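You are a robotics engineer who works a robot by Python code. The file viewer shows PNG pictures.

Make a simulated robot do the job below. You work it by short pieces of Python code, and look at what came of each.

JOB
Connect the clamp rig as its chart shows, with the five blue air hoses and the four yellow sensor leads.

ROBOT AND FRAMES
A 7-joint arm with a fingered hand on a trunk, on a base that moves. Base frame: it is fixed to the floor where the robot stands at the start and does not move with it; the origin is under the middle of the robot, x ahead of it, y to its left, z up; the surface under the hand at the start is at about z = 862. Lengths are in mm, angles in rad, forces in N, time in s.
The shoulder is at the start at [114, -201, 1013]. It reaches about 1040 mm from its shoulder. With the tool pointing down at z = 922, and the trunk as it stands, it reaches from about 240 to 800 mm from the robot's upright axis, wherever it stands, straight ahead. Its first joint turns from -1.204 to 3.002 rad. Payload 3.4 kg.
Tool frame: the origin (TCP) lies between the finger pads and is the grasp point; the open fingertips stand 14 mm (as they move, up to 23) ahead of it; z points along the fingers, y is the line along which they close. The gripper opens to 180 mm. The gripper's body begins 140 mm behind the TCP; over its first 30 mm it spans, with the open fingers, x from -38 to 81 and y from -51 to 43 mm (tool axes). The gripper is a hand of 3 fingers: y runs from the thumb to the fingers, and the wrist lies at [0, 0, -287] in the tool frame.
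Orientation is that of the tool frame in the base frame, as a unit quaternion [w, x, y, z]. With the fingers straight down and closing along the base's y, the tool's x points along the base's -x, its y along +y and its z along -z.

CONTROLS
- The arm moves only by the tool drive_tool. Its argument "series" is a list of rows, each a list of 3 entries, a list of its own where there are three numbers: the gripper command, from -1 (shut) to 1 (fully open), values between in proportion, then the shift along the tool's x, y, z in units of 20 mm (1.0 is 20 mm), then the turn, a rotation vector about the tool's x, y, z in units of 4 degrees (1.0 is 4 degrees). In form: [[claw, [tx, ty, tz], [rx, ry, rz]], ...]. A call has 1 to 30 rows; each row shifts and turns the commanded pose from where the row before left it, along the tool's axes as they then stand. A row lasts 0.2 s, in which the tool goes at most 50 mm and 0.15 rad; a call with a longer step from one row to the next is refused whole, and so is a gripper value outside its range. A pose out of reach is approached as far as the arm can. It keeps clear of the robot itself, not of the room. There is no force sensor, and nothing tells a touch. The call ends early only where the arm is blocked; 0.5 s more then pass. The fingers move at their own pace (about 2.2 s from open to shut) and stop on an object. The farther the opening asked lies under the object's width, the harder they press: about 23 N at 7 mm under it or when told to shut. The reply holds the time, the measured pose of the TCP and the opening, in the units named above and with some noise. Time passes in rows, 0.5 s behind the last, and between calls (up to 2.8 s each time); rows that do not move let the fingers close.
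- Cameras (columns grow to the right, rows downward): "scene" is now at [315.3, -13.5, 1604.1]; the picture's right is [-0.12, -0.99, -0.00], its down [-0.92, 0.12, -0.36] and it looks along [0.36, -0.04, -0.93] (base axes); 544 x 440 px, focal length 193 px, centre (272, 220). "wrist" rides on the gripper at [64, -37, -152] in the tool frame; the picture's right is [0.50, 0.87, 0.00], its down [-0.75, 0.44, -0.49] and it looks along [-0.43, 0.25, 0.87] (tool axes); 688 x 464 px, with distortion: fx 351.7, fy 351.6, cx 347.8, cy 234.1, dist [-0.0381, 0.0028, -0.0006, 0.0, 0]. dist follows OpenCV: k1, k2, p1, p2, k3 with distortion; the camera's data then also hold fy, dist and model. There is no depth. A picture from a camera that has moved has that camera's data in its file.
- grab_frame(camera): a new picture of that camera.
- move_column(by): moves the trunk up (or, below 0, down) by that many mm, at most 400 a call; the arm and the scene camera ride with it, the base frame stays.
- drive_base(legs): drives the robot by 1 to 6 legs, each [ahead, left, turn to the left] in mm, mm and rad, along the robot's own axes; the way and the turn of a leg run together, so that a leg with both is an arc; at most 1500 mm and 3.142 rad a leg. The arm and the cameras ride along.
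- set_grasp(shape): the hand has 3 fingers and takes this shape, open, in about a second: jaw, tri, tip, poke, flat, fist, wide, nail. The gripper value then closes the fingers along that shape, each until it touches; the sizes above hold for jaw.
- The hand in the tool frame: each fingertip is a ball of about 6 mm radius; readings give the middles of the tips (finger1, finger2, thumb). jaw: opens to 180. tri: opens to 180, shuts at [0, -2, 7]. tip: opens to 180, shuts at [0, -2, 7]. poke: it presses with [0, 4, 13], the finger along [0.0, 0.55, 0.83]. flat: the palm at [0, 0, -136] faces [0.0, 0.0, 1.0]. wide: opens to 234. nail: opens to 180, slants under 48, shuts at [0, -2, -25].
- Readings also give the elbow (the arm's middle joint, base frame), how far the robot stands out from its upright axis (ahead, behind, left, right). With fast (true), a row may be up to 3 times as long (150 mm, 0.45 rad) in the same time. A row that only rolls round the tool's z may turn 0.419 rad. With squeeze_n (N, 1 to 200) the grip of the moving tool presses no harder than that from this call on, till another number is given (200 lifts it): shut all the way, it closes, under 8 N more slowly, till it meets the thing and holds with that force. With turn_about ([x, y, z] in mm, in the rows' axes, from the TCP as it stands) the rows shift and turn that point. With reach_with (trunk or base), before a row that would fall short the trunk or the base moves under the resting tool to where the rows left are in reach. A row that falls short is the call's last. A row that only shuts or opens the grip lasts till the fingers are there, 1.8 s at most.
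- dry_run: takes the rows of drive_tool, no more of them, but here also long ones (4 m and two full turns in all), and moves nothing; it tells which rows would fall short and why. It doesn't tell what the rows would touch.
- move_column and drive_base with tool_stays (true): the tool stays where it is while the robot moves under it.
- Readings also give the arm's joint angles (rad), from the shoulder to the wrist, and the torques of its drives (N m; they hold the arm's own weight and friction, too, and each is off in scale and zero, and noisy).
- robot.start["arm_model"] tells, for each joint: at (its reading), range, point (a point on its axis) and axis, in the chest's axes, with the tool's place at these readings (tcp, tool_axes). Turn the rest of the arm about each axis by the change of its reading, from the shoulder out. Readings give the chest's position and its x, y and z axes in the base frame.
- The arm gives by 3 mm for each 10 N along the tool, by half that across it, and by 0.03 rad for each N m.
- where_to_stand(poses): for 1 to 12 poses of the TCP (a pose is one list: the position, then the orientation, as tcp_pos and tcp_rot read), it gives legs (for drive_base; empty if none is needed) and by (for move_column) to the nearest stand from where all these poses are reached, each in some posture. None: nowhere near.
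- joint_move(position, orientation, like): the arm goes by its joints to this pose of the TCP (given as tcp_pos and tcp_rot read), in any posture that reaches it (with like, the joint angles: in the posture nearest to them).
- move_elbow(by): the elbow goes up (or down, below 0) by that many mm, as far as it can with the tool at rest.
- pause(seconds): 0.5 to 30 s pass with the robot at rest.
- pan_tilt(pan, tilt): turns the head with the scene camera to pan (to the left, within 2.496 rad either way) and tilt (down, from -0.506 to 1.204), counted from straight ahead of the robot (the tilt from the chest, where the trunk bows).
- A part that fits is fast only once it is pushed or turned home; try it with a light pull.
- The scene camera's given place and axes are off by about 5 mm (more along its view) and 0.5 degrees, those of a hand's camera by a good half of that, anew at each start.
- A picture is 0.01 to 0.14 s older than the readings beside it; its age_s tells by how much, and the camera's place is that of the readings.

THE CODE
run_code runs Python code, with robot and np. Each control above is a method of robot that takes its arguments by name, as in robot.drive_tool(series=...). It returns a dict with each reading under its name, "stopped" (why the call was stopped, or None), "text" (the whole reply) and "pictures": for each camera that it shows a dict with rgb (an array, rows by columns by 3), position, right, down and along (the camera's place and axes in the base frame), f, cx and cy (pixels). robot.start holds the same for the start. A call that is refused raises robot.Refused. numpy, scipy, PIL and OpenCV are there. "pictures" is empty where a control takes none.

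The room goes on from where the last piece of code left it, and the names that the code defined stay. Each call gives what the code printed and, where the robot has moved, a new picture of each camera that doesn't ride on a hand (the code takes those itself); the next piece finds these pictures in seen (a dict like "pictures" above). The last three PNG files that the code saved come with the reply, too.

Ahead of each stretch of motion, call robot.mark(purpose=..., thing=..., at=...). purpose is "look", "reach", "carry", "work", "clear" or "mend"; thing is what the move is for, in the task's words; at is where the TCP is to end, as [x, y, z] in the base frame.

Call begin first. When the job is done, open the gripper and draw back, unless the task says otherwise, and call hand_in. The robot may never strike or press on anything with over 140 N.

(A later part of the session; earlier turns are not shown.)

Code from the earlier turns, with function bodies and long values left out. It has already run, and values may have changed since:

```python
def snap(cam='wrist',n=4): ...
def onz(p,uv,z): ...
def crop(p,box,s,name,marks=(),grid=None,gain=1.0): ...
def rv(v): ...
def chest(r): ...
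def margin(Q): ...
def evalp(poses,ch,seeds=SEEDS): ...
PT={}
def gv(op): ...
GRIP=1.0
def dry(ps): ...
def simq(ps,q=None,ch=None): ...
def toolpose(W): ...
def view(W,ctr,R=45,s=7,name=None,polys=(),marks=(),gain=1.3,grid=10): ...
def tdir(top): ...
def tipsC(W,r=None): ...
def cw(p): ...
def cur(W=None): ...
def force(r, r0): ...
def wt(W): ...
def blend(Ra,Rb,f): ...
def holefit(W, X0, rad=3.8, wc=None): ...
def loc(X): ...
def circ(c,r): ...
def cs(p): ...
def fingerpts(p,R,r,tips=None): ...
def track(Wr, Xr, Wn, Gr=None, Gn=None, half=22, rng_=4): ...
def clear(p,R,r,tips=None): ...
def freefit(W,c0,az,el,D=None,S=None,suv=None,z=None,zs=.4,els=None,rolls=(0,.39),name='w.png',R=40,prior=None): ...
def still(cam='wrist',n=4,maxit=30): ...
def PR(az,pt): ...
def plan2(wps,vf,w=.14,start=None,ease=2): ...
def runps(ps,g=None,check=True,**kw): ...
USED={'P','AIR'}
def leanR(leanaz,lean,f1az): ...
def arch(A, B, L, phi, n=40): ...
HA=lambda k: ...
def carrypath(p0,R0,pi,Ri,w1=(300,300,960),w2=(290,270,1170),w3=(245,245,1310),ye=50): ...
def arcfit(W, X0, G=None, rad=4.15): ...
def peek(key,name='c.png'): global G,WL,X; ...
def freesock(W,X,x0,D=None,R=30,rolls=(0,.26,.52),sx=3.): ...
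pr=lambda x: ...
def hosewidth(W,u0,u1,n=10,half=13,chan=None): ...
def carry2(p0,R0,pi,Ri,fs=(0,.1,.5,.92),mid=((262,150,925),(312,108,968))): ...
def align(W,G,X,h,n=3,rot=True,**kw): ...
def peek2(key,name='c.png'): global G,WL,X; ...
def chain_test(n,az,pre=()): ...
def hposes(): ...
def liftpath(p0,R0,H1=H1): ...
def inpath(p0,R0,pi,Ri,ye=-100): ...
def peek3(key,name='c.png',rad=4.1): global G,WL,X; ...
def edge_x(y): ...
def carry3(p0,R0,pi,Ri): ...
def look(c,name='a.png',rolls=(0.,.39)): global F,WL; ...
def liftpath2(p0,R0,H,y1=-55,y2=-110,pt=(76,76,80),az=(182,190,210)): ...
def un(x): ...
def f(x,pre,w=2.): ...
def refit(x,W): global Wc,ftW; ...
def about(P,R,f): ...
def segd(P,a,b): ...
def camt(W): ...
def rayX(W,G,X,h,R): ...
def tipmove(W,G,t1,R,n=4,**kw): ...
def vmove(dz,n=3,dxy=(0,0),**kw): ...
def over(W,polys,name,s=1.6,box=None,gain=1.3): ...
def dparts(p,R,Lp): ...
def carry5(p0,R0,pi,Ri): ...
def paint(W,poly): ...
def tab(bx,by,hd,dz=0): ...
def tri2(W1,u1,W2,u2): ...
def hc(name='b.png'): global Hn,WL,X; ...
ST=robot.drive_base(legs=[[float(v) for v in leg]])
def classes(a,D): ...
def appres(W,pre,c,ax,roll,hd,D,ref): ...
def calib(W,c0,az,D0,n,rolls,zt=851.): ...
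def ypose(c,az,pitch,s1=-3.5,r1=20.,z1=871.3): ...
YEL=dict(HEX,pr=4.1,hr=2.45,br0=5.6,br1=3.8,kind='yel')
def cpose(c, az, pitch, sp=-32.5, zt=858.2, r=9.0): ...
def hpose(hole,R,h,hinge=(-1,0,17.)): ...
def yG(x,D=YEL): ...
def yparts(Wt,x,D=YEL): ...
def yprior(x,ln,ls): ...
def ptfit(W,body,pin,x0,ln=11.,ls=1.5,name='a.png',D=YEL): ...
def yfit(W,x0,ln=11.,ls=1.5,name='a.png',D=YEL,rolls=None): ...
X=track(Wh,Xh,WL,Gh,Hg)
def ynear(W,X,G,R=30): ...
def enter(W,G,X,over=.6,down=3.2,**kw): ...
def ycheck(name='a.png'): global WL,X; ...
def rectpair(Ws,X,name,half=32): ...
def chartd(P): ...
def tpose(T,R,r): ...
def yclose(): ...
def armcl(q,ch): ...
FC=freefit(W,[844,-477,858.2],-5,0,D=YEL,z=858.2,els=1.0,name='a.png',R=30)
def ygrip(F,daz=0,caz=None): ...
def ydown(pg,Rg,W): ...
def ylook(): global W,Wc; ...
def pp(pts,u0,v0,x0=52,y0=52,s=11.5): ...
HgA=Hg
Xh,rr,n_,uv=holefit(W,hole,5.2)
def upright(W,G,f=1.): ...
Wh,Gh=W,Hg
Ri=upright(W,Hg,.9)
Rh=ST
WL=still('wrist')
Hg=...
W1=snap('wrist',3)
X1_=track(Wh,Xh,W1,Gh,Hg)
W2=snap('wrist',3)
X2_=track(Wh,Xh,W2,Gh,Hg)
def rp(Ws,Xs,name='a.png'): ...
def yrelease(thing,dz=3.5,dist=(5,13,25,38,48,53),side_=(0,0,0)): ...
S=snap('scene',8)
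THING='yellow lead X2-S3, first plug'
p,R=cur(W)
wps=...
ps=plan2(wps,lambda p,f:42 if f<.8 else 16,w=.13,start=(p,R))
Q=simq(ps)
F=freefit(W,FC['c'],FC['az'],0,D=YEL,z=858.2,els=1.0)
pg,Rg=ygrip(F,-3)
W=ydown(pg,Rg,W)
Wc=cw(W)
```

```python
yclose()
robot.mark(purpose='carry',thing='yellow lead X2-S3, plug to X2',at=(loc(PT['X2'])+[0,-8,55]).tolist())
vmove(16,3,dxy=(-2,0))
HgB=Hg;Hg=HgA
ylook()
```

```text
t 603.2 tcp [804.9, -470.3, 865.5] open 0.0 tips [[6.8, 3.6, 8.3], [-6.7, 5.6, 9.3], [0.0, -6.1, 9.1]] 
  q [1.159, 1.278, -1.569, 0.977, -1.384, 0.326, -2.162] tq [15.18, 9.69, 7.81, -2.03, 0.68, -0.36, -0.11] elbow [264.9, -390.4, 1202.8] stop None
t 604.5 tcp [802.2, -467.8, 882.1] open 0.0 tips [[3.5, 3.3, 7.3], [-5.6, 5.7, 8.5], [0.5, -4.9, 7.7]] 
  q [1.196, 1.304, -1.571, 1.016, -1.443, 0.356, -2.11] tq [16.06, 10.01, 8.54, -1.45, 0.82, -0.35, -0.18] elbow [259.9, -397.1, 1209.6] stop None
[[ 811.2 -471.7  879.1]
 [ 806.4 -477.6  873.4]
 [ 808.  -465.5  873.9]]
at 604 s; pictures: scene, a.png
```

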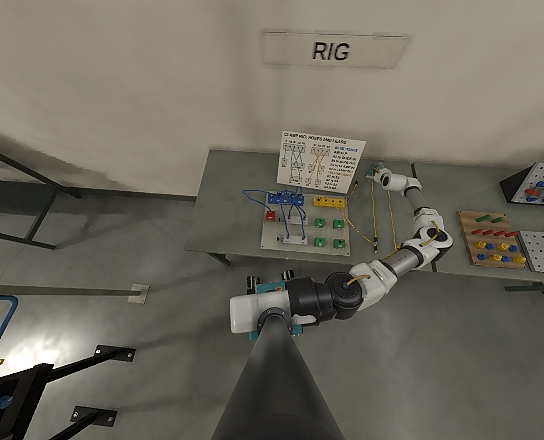

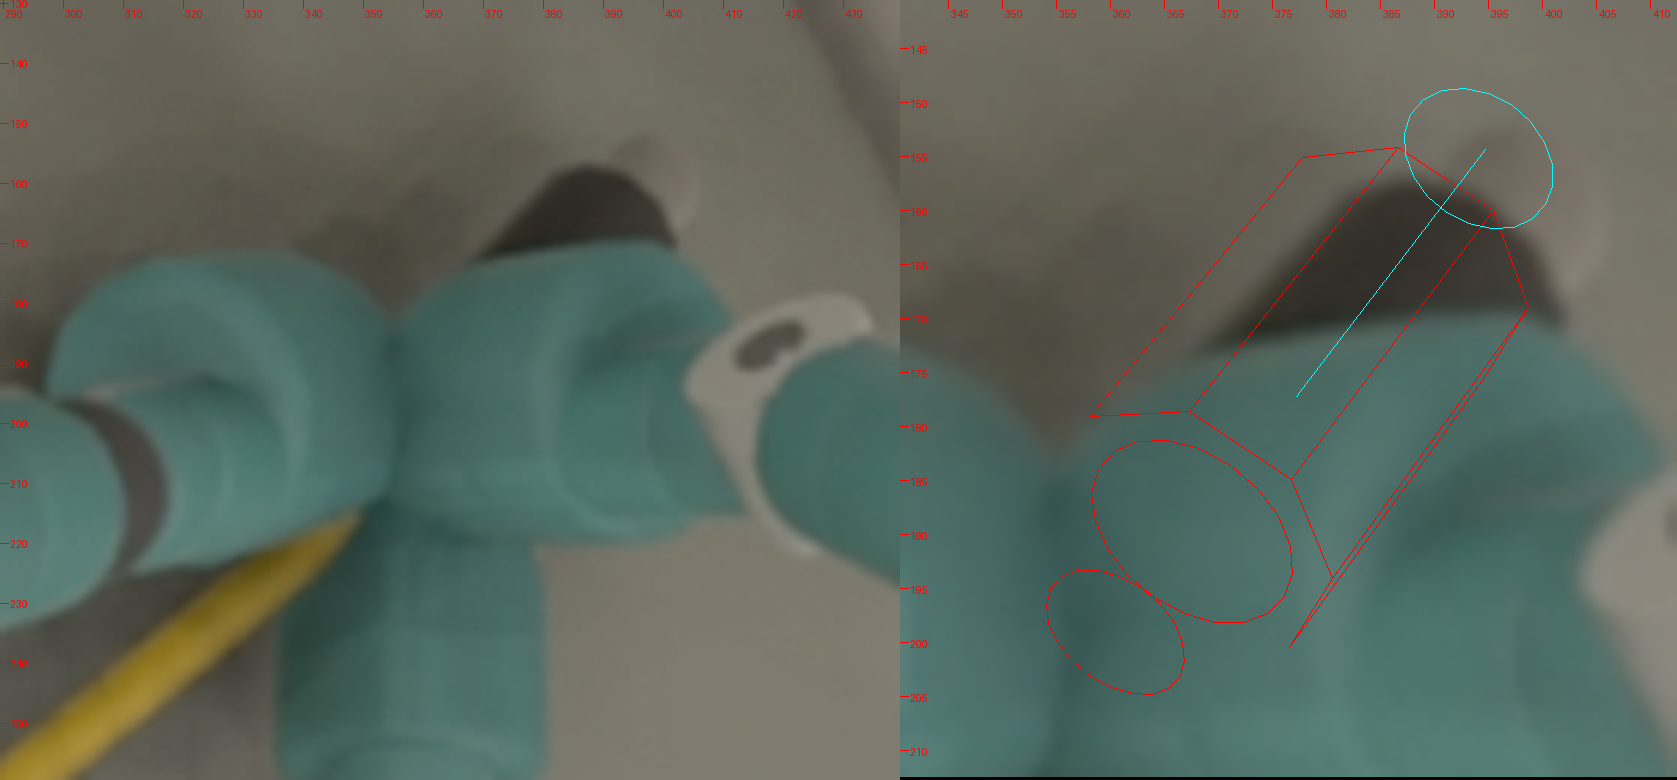

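```python
key='X2';hole=loc(PT[key]);Hg=HgB
Ri=rv([0,0,np.radians(4)])@Ri;ph=hole+[0,0,20]-Ri@Hg['tip']
p,R=cur(W)
wps=[(p+[-6,0,45],R),(np.array([760,-450,1030.]),blend(R,Ri,.2)),(np.array([665,-330,1105.]),blend(R,Ri,.6)),(np.array([615,-205,1070.]),Ri),(ph+[2,-4,35],Ri),(ph,Ri)]
ps=plan2(wps,lambda p,f:20 if f<.1 else(42 if f<.8 else 18),w=.12,start=(p,R))
Q=simq(ps)
print(min(chartd(fingerpts(a,Ra,7)) for a,Ra in ps),min(armcl(q[0],chest(ST)) for q in Q),min(margin(q[0]) for q in Q),max(q[1] for q in Q))
runps(ps,[GRIP]*3+[-1]*(len(ps)-4),squeeze_n=12)
def yhover():
    global W,Wc,S
    still('wrist');W=snap('wrist',5);Wc=cw(W);S=snap('scene',8)
    over(Wc,[(circ(hole,5.2),'red')],'b.png',s=2)
    crop(S,(300,155,410,270),9,None,gain=1.4,grid=5).save('s.png')
    view(wt(W),(376,177),36,11.5,'a.png',gain=1.6,grid=5)
yhover()
```

```text
53.91127780182593 110.0 0.25697647018262604 6.938623537128991e-13
t 609.7 tcp [598.0, -167.2, 970.8] open 0.0 tips [[3.4, 2.9, 6.8], [-5.1, 6.1, 8.6], [0.5, -4.9, 7.7]] 
  q [1.349, 1.257, -1.501, 1.225, -0.93, 1.504, -0.874] tq [16.84, 5.79, 9.55, 0.01, 1.05, 0.27, -0.09] elbow [282.8, -388.9, 1229.1] stop None
  rows 23 err [-2.41 -1.18  1.5 ] [ 0.08  0.19 -0.03]
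at 610 s; pictures: scene, b.png, s.png, a.png
```

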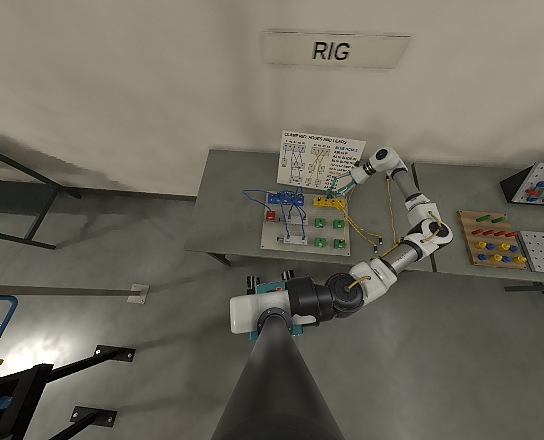

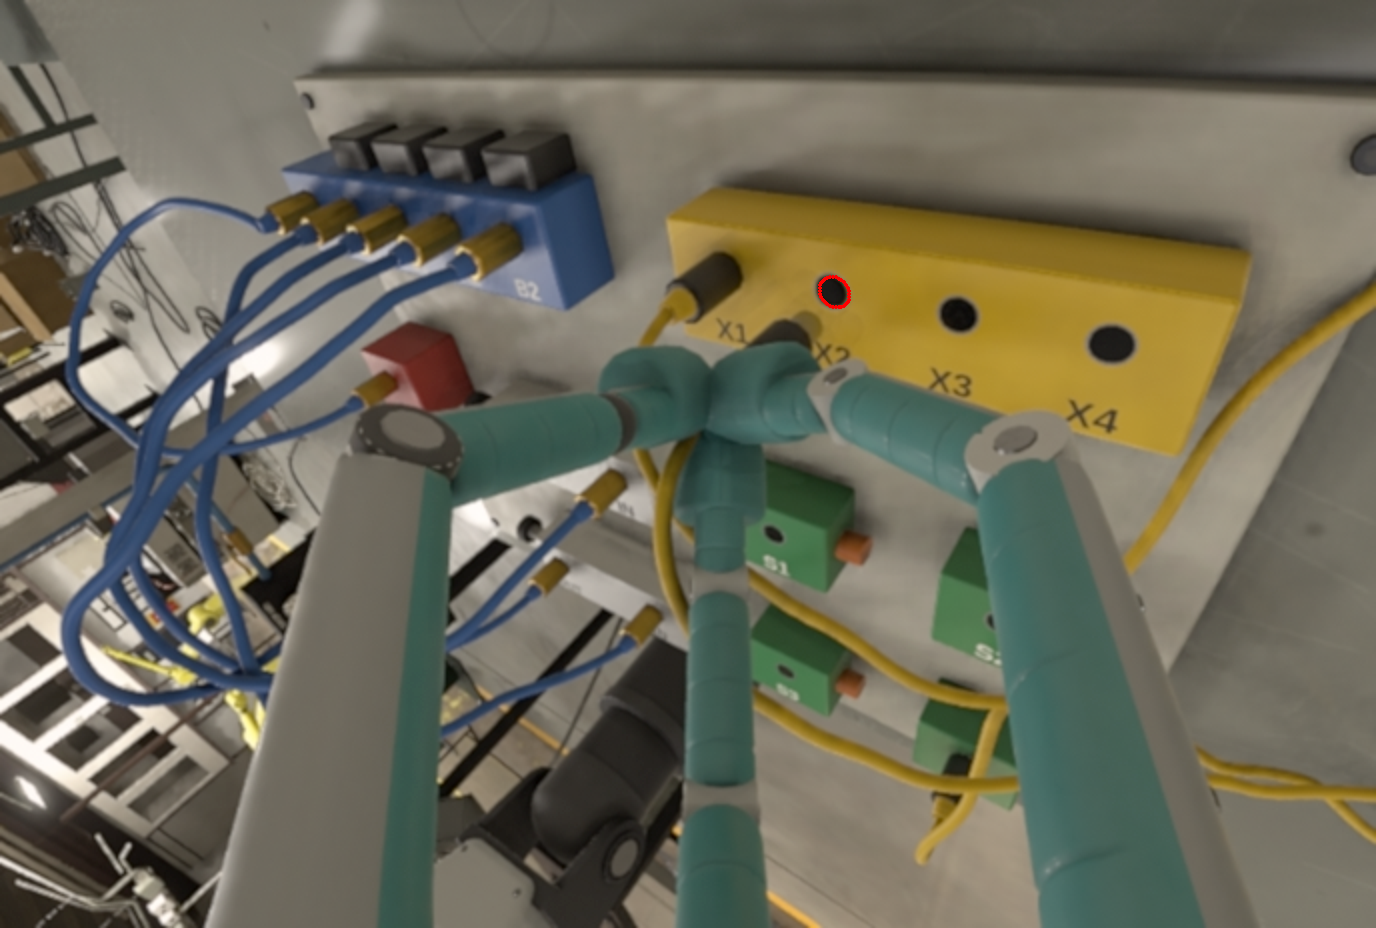

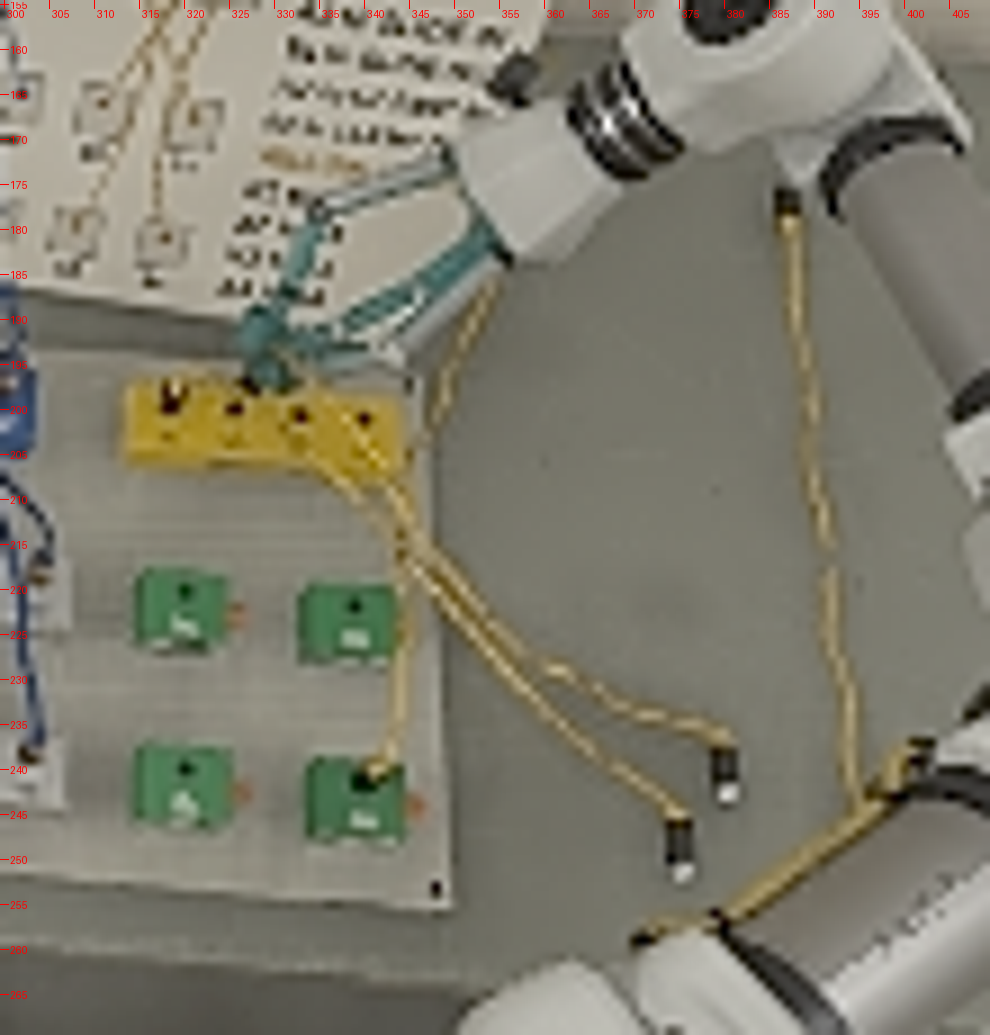

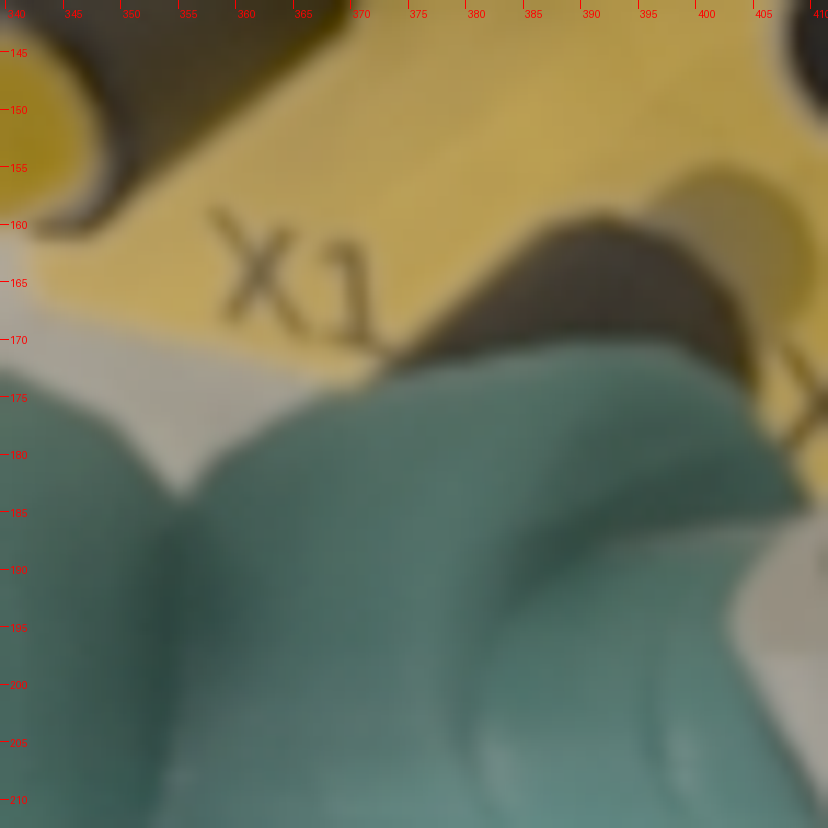

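```python
def ypre(body,pin,thing):
    global Xh,Hg,Wh,Gh,Ri,Rh,WL,PIN0,BODY0
    Xh,rr,n_,uv=holefit(W,hole,5.2);print(Xh,rr,n_,Xh-hole)
    BODY0=np.array(pp(body,340,145,6,52));PIN0=np.array(pp(pin,340,145,6,52))
    Hg=ptfit(W,BODY0,PIN0,Hg['x'],name='b.png');Wh,Gh=W,Hg
    Ri=upright(W,Hg,.9);print(Ri[:,2])
    robot.mark(purpose='work',thing=thing,at=(Xh-Ri@Hg['tip']-[0,0,11]).tolist())
    tipmove(W,Hg,rayX(W,Hg,Xh,8,Ri)+[0,0,8],Ri,n=4,squeeze_n=18)
    Rh=ST;still('wrist');ycheck()
ypre([(410,345),(450,305),(495,265),(545,225),(600,212),(650,222),(700,255),(738,298),(755,350),(757,385)],[(650,198),(685,173),(720,163),(765,177),(797,208),(814,255),(808,300),(785,325)],'yellow lead X2-S3, push the plug into X2')
```

```text
[ 597.02 -158.76  892.57] 5.316401219699551 36 [0.15 1.01 0.  ]
fit [ 2.79  3.47 14.5   0.66  0.52  0.29] 1.04 axis [0.5  0.4  0.77] base axis [-0.   -0.03 -1.  ] tip [ 597.17 -162.23  912.65]
[-0.14  0.62 -0.77]
t 612.1 tcp [605.3, -171.9, 957.0] open 0.0 tips [[2.7, 1.9, 6.7], [-4.3, 5.0, 8.6], [0.5, -4.9, 7.7]] 
  q [1.316, 1.244, -1.503, 1.185, -0.908, 1.494, -0.925] tq [17.39, 5.76, 9.2, -0.86, 1.13, 0.44, -0.17] elbow [284.0, -386.1, 1221.4] stop None
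track [ 0.5  -1.25  0.  ] F [0. 0. 0.]
tip-hole [ 5.12 -6.87  7.63] axis [ 0.   -0.01 -1.  ]
at 612 s; pictures: scene, b.png, a.png
```

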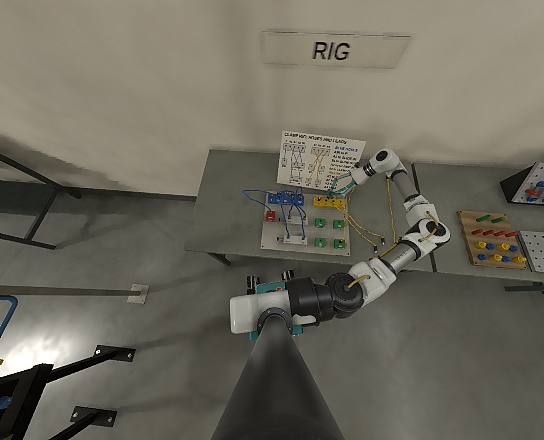

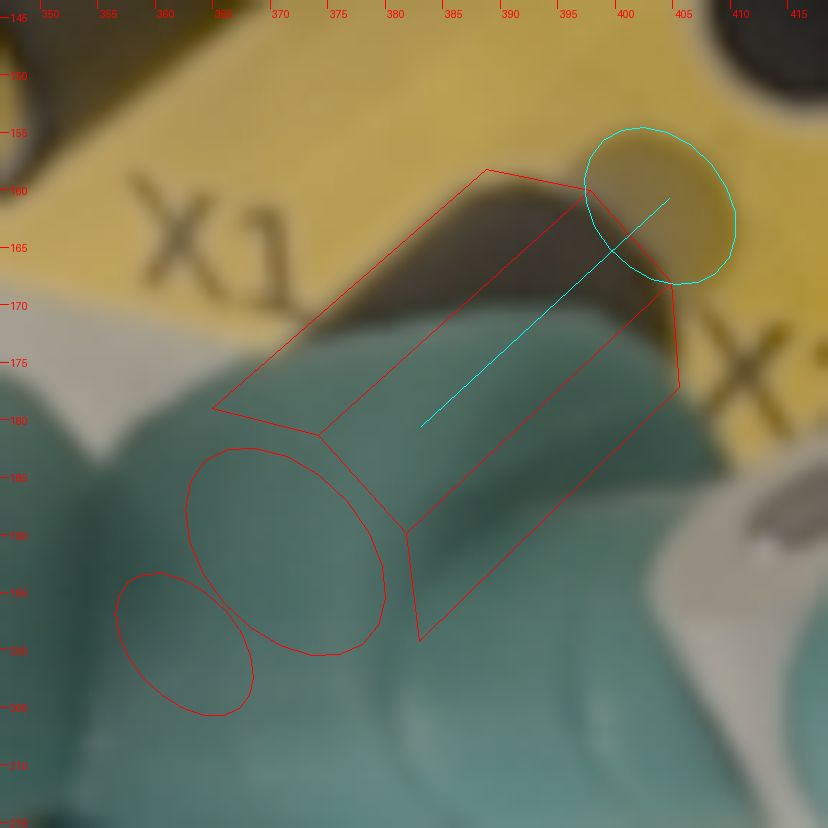

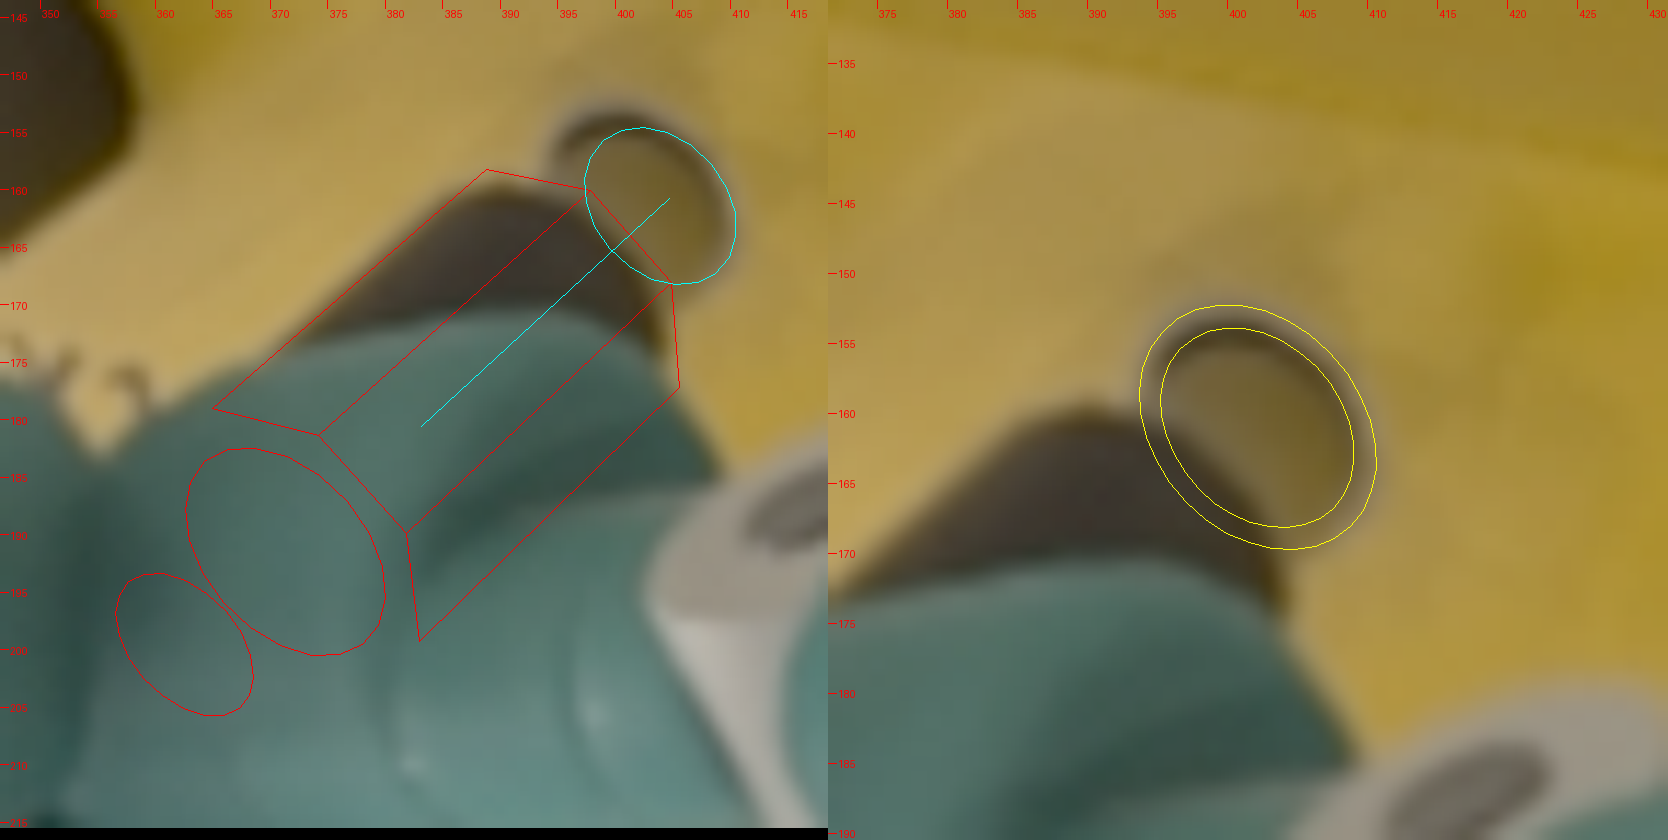

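```python
def yenter(d):
    global Hg
    Hg=ptfit(WL,BODY0+d,PIN0+d,Hg['x'],name='b.png');enter(WL,Hg,X);ycheck()
yenter(np.array([-1.8,.5]))
```

```text
fit [ 2.15  2.91 14.64  0.65  0.51  0.28] 0.91 axis [0.5  0.39 0.77] base axis [ 0. -0. -1.] tip [ 602.37 -165.84  900.62]
t 613.5 tcp [599.6, -166.6, 947.9] open 0.0 tips [[2.7, 1.9, 6.7], [-4.3, 5.0, 8.6], [0.5, -4.9, 7.7]] 
  q [1.295, 1.25, -1.503, 1.213, -0.902, 1.464, -0.925] tq [15.23, 6.82, 8.05, -0.81, 0.25, 0.08, -0.18] elbow [282.4, -385.1, 1217.1] stop None
track [-0.25 -0.5   0.  ] F [-0.44  0.71  3.49]
tip-hole [-0.39  0.77 -1.58] axis [ 0.  0. -1.]
at 614 s; pictures: scene, b.png, a.png
```

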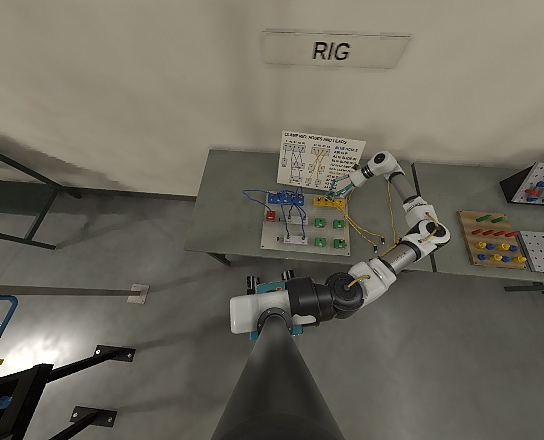

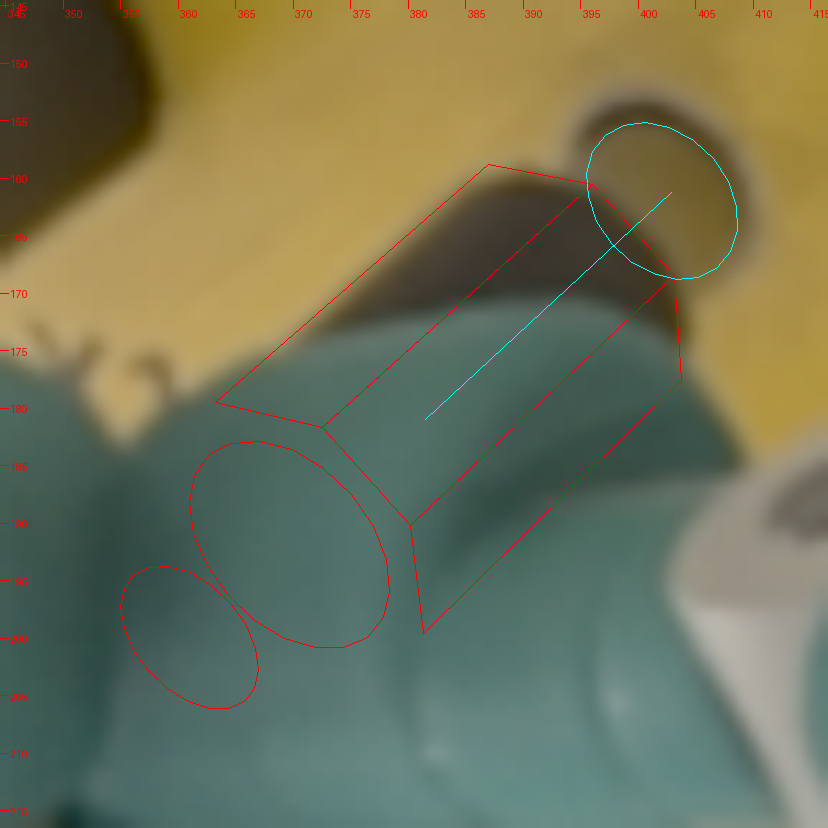

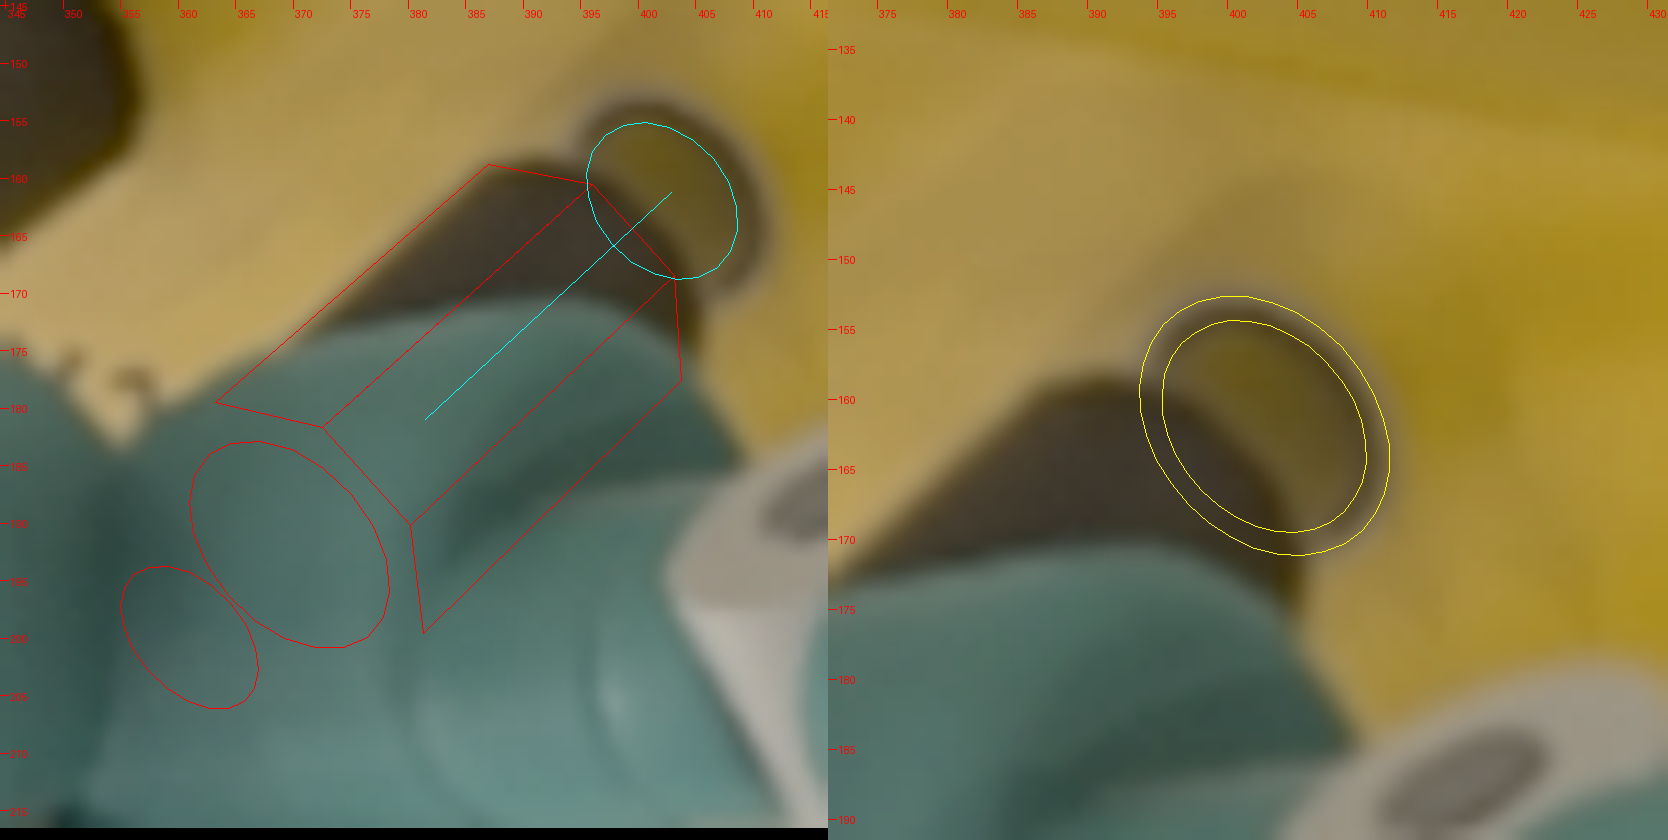

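```python
vmove(-7,3,squeeze_n=20);ycheck()
```

```text
t 614.3 tcp [600.3, -165.3, 943.9] open 0.0 tips [[2.7, 1.9, 6.7], [-4.2, 4.6, 7.3], [0.5, -4.9, 7.7]] 
  q [1.285, 1.244, -1.503, 1.199, -0.897, 1.461, -0.937] tq [12.99, 5.9, 6.32, -0.93, -0.67, -0.09, -0.15] elbow [280.9, -387.4, 1217.5] stop None
track [ 0.25 -1.    0.  ] F [-0.36 -0.01  8.06]
tip-hole [ 1.07  0.08 -5.44] axis [ 0.  0. -1.]
at 614 s; pictures: scene, a.png
```

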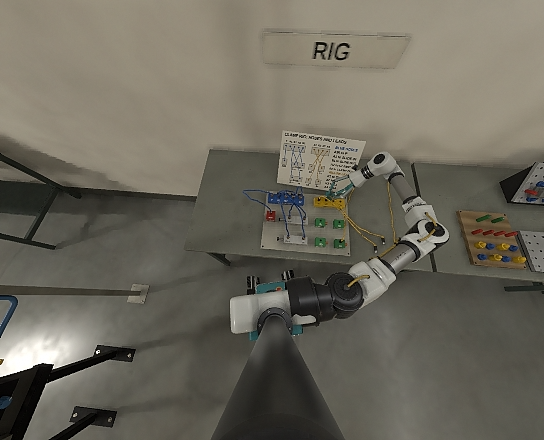

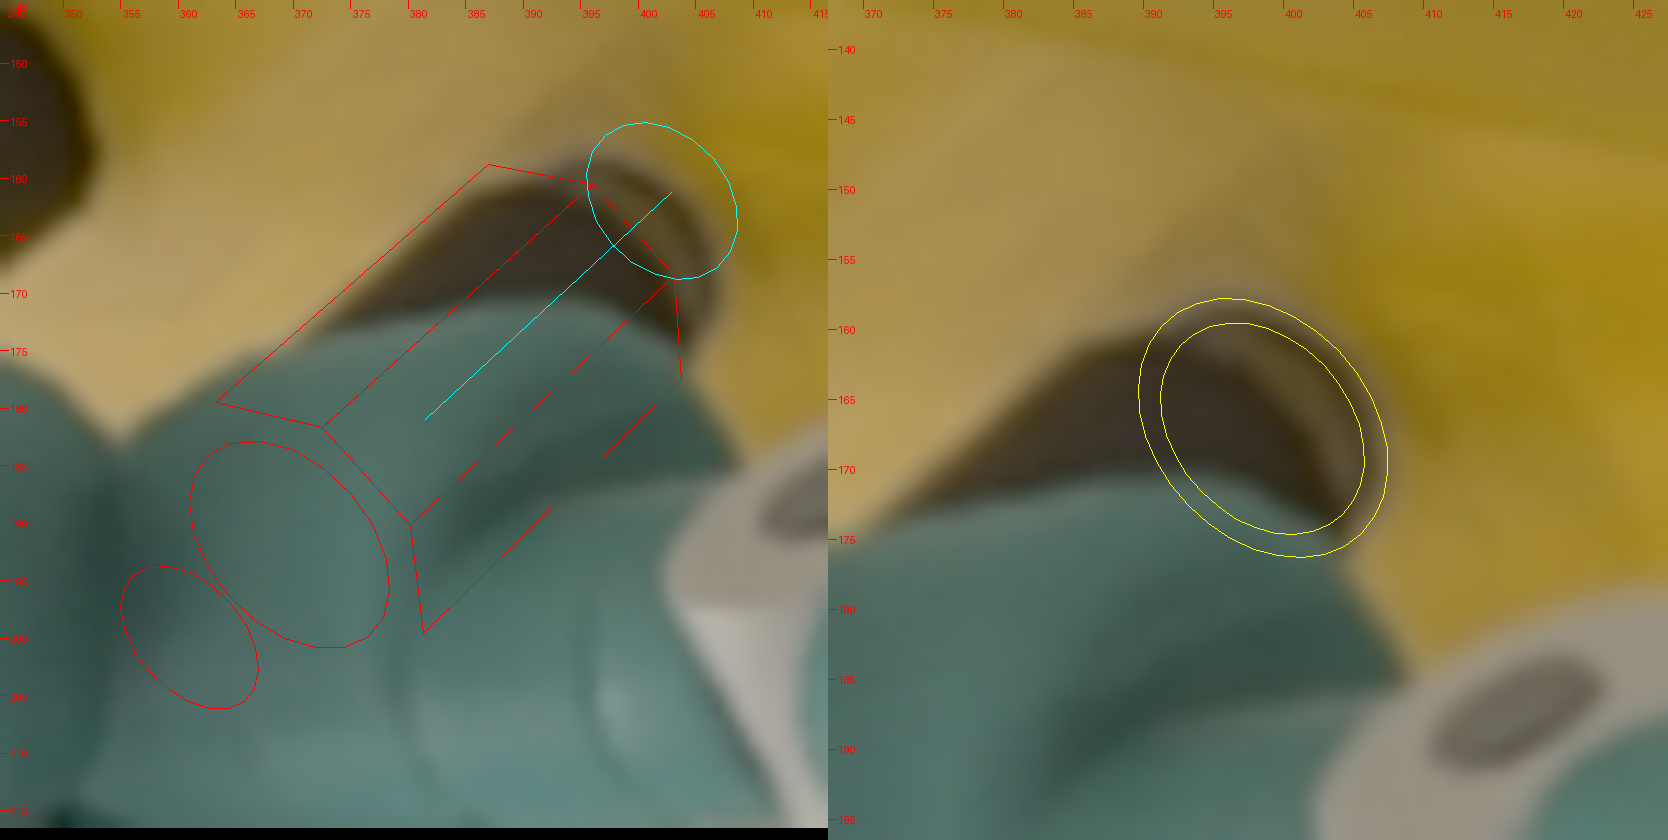

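```python
def yhome(dn=15,up=17.5):
    global W1,W2,X1_,X2_
    vmove(-dn,5);W1=snap('wrist',3);f=force(ST,Rh);X1_=track(Wh,Xh,W1,Gh,Hg);a,Ra=toolpose(W1);dz=(a+Ra@Hg['tip']-X1_);print('push',f,dz)
    if dz[2]>-13 or f[2]<15: rp([W1],[X1_]);print('check first');return
    vmove(up,5);W2=snap('wrist',3);X2_=track(Wh,Xh,W2,Gh,Hg);a,Ra=toolpose(W2);print('pull',force(ST,Rh),a+Ra@Hg['tip']-X2_)
    rp([W1,W2],[X1_,X2_])
yhome()
```

```text
t 616.0 tcp [601.2, -166.4, 935.3] open 0.0 tips [[0.6, 0.6, 6.6], [-5.1, 4.2, 6.7], [0.0, -5.6, 7.7]] 
  q [1.264, 1.236, -1.503, 1.182, -0.888, 1.45, -0.96] tq [8.03, 3.47, 1.45, -0.85, -2.78, -0.83, -0.12] elbow [286.5, -383.8, 1215.2] stop None
push [-0.87 -2.7  19.87] [  0.89  -0.31 -15.16]
t 617.6 tcp [599.3, -166.5, 939.7] open 0.0 tips [[1.0, 2.1, 6.3], [-5.3, 3.8, 7.6], [0.0, -4.8, 8.5]] 
  q [1.276, 1.248, -1.496, 1.208, -0.906, 1.456, -0.932] tq [19.33, 6.95, 10.38, 0.43, 1.89, 0.71, -0.09] elbow [282.2, -383.5, 1215.4] stop None
pull [ 0.71 -0.03 -3.69] [ 0.42 -0.46 -9.93]
at 618 s; pictures: scene, a.png
```

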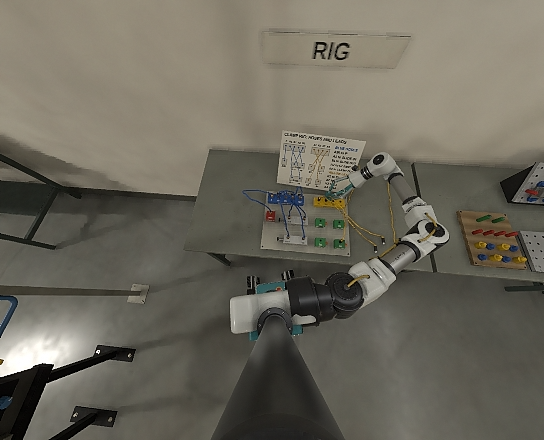

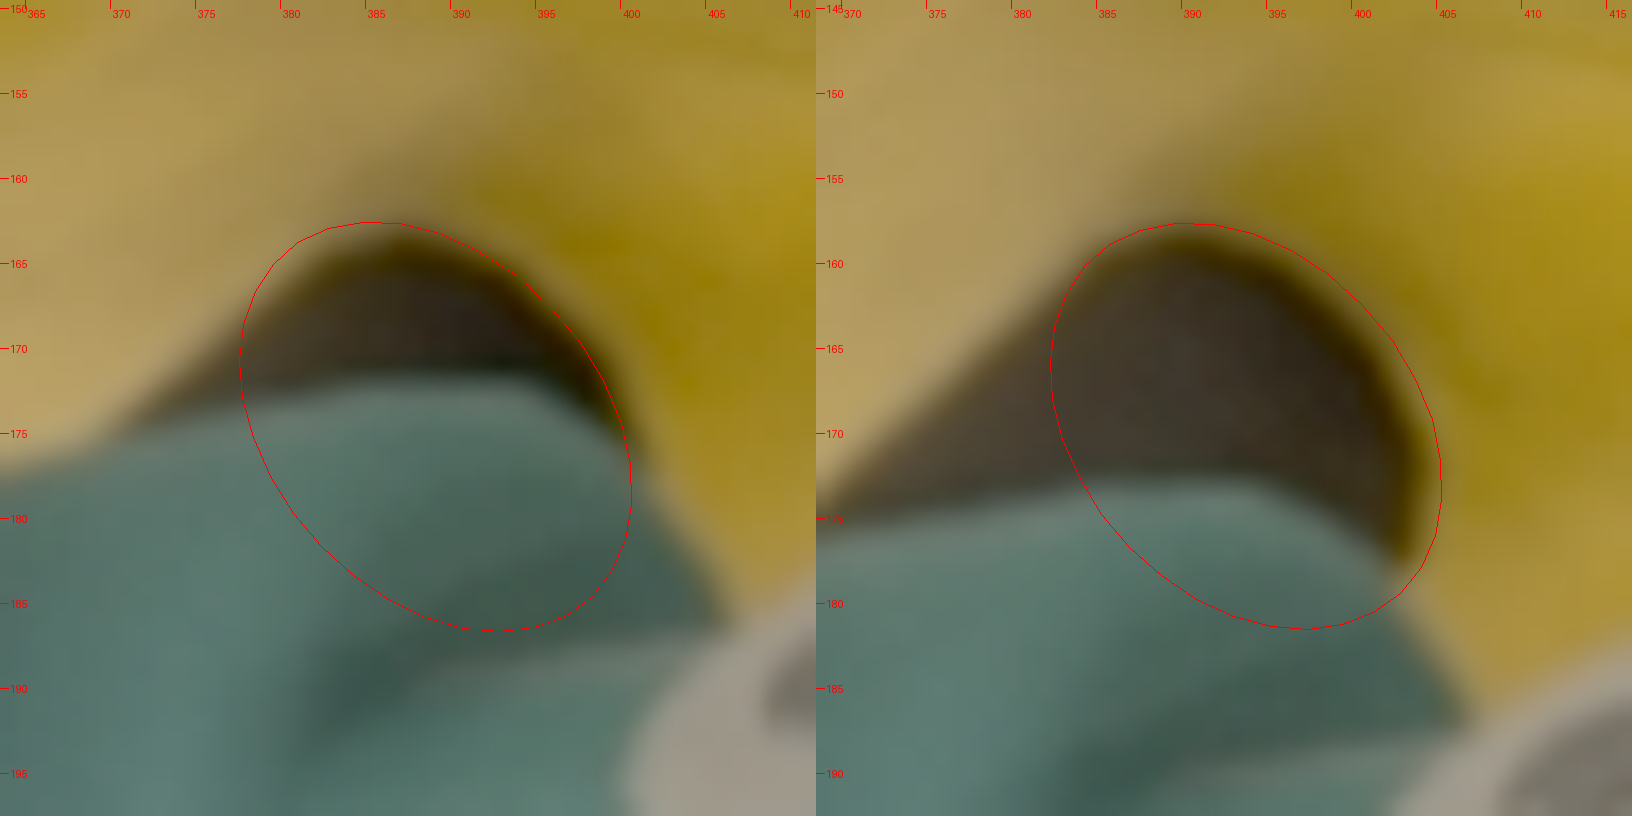

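```python
USED.add('X2')
yrelease('yellow lead X2-S3, plug in X2',dz=3,side_=(8,6,0))
W=still('wrist');Wc=cw(W);S=snap('scene',8)
over(Wc,[],'b.png',s=2)
crop(S,(300,155,410,270),9,None,gain=1.4,grid=5).save('s.png')
```

```text
t 619.8 tcp [615.6, -190.7, 979.3] open 23.7 tips [[16.4, 8.6, 7.8], [-16.1, 8.8, 7.7], [0.0, -18.6, 7.1]] 
  q [1.367, 1.225, -1.508, 1.1, -0.906, 1.571, -0.953] tq [18.5, 4.89, 9.33, -1.01, 0.99, 0.42, -0.18] elbow [292.5, -381.8, 1229.0] stop None
  rows 9 err [1.11 2.57 1.57] [ 0.18 -0.12 -0.21]
at 620 s; pictures: scene, b.png, s.png
```

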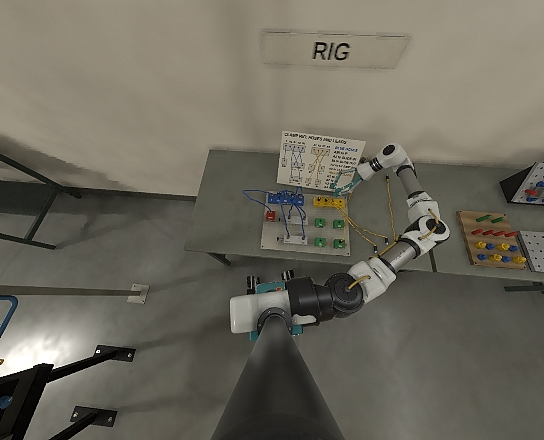

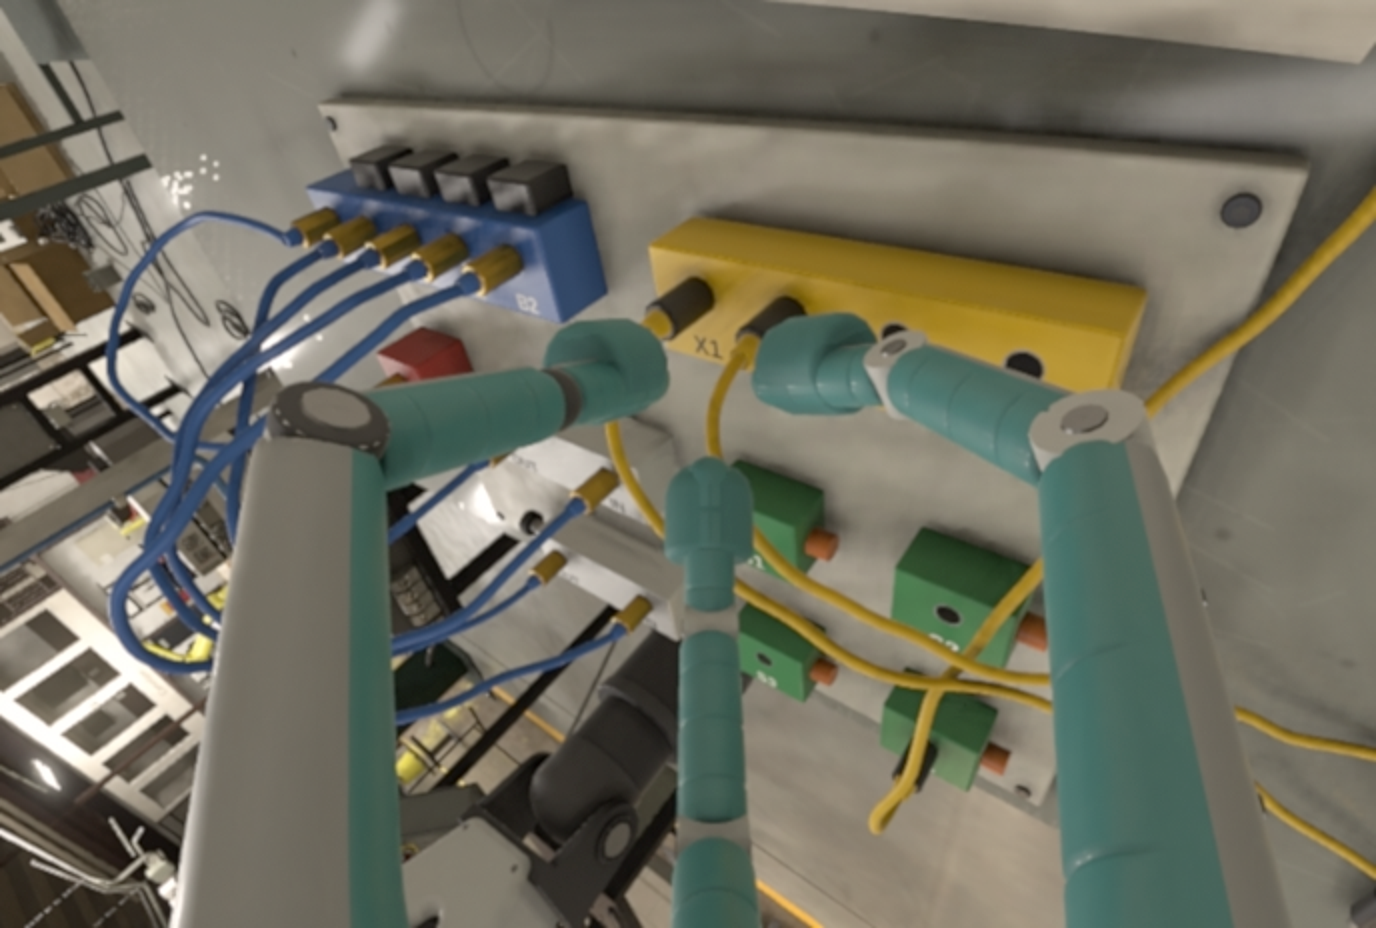

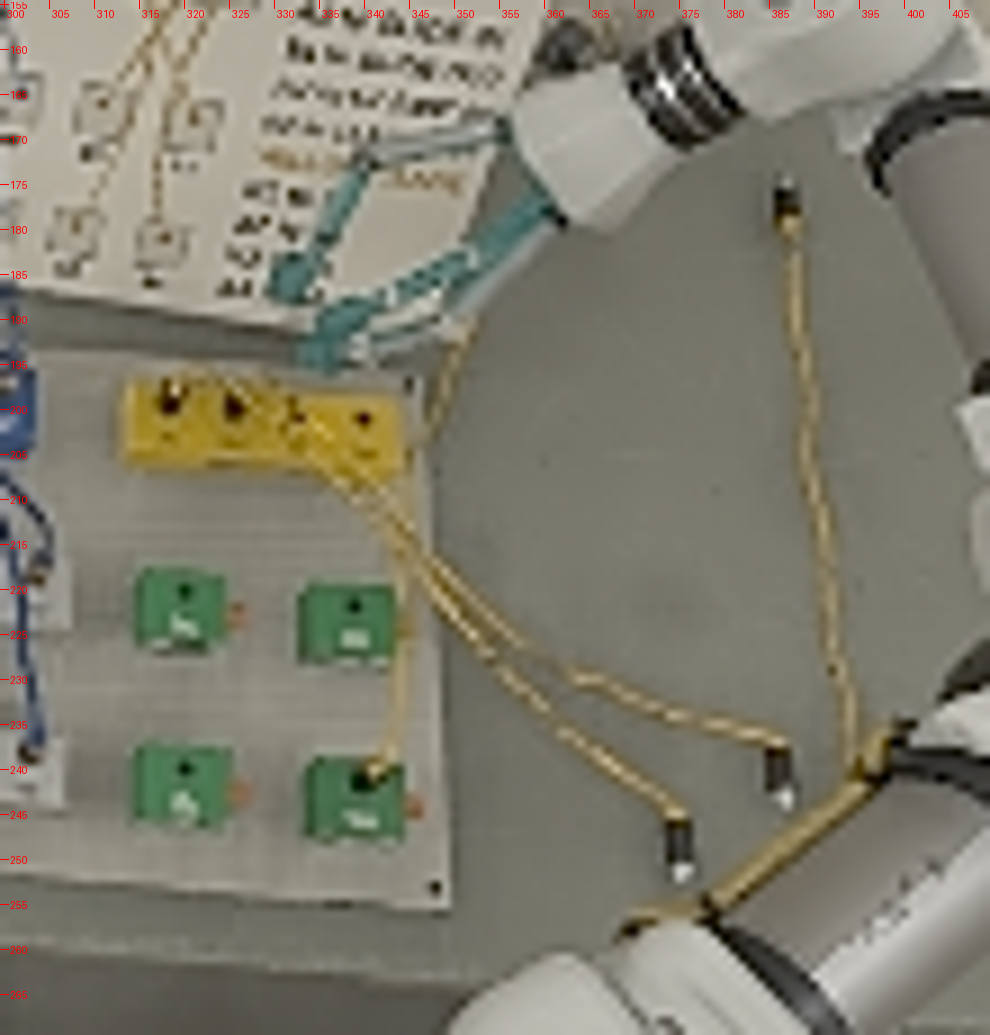

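```python
Sc=cs(S)
for nm,uv in [('B body',(374.7,248.3)),('B pin',(375.2,251.5)),('B hinge',(374.3,244.8)),('B c',(368,240.5)),('C body',(385.8,239.8)),('C pin',(386.6,243)),('C hinge',(385.5,236.3)),('C c',(378,234.8))]: print(nm,onz(Sc,uv,858).round(0))
def gp_(xy,az,pt=43):
    R_=PR(az,pt);return np.r_[xy,858.3]-R_@(-tdir('F1')*9/2+[0,0,7.]),R_
def ip_(k,az):
    R_=leanR(az,38,az+7);return hpose(loc(PT[k]),R_,5,hinge=(2.3,3,15))
names=['Dn160','Dn175','S1','Df','X3','Cn200','Cn225','Cn250','S3','Bn190','Bn225','S2','Af','X4']
poses=[gp_((333,-508),160),gp_((333,-508),175),ip_('S1',225),gp_((690,-440),-40),ip_('X3',275),gp_((395,-462),200),gp_((395,-462),225),gp_((395,-462),250),ip_('S3',220),gp_((352,-397),190),gp_((352,-397),225),ip_('S2',255),gp_((700,-355),-15),ip_('X4',275)]
ch=chest(ST);print(names)
for dx,dy,dz,dh in[(0,0,0,0),(0,0,120,0),(0,0,-100,0),(-15,-150,0,0),(-15,-150,120,0),(-30,-300,0,0),(-30,-300,120,0),(-15,-150,60,.3),(-30,-300,60,.3)]:
    chz=(ch[0]+[dx,dy,dz],rv([0,0,dh])@ch[1]);sc_,Qs,el_=evalp(poses,chz);print((dx,dy,dz,dh),sc_.round(2).tolist())
```

```text
B body [ 328. -397.  858.]
B pin [ 311. -397.  858.]
B hinge [ 347. -399.  858.]
B c [ 370. -370.  858.]
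C body [ 374. -465.  858.]
C pin [ 356. -466.  858.]
C hinge [ 393. -468.  858.]
C c [ 402. -430.  858.]
['Dn160', 'Dn175', 'S1', 'Df', 'X3', 'Cn200', 'Cn225', 'Cn250', 'S3', 'Bn190', 'Bn225', 'S2', 'Af', 'X4']
(0, 0, 0, 0) [0.04, 0.07, 0.29, 0.28, 0.34, 0.12, 0.16, 0.31, -0.07, 0.13, 0.21, 0.5, 0.44, 0.33]
(0, 0, 120, 0) [-0.21, 0.23, 0.43, 0.11, 0.55, 0.29, 0.33, 0.36, 0.17, 0.28, 0.28, 0.65, 0.28, 0.51]
(0, 0, -100, 0) [0.23, 0.34, 0.23, 0.58, 0.54, 0.34, 0.38, 0.42, -0.34, 0.37, 0.37, 0.38, 0.66, 0.55]
(-15, -150, 0, 0) [0.13, 0.13, 0.14, 0.23, 0.27, 0.02, 0.05, 0.08, -0.35, 0.06, 0.04, 0.51, 0.21, 0.3]
(-15, -150, 120, 0) [0.26, 0.27, 0.28, 0.13, 0.0, -0.43, -0.37, 0.28, -0.03, -0.37, -0.35, 0.64, -0.01, 0.01]
(-30, -300, 0, 0) [0.22, 0.08, 0.08, -0.14, 0.12, -0.09, -0.11, -0.14, -0.14, -0.07, -0.19, 0.36, -0.11, 0.17]
(-30, -300, 120, 0) [0.35, 0.32, -0.26, -0.54, -0.15, -0.48, -0.48, -0.5, -0.64, -0.46, -0.53, -0.08, -0.3, -0.1]
(-15, -150, 60, 0.3) [0.15, 0.15, 0.07, 0.15, 0.78, 0.21, 0.19, 0.18, -0.34, 0.29, 0.18, 0.46, 0.07, 0.69]
(-30, -300, 60, 0.3) [0.34, 0.39, 0.08, 0.2, 0.81, 0.23, -0.08, -0.13, -0.32, 0.31, -0.14, 0.32, 0.04, 0.84]
at 620 s; pictures: none, as the robot has not moved
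```

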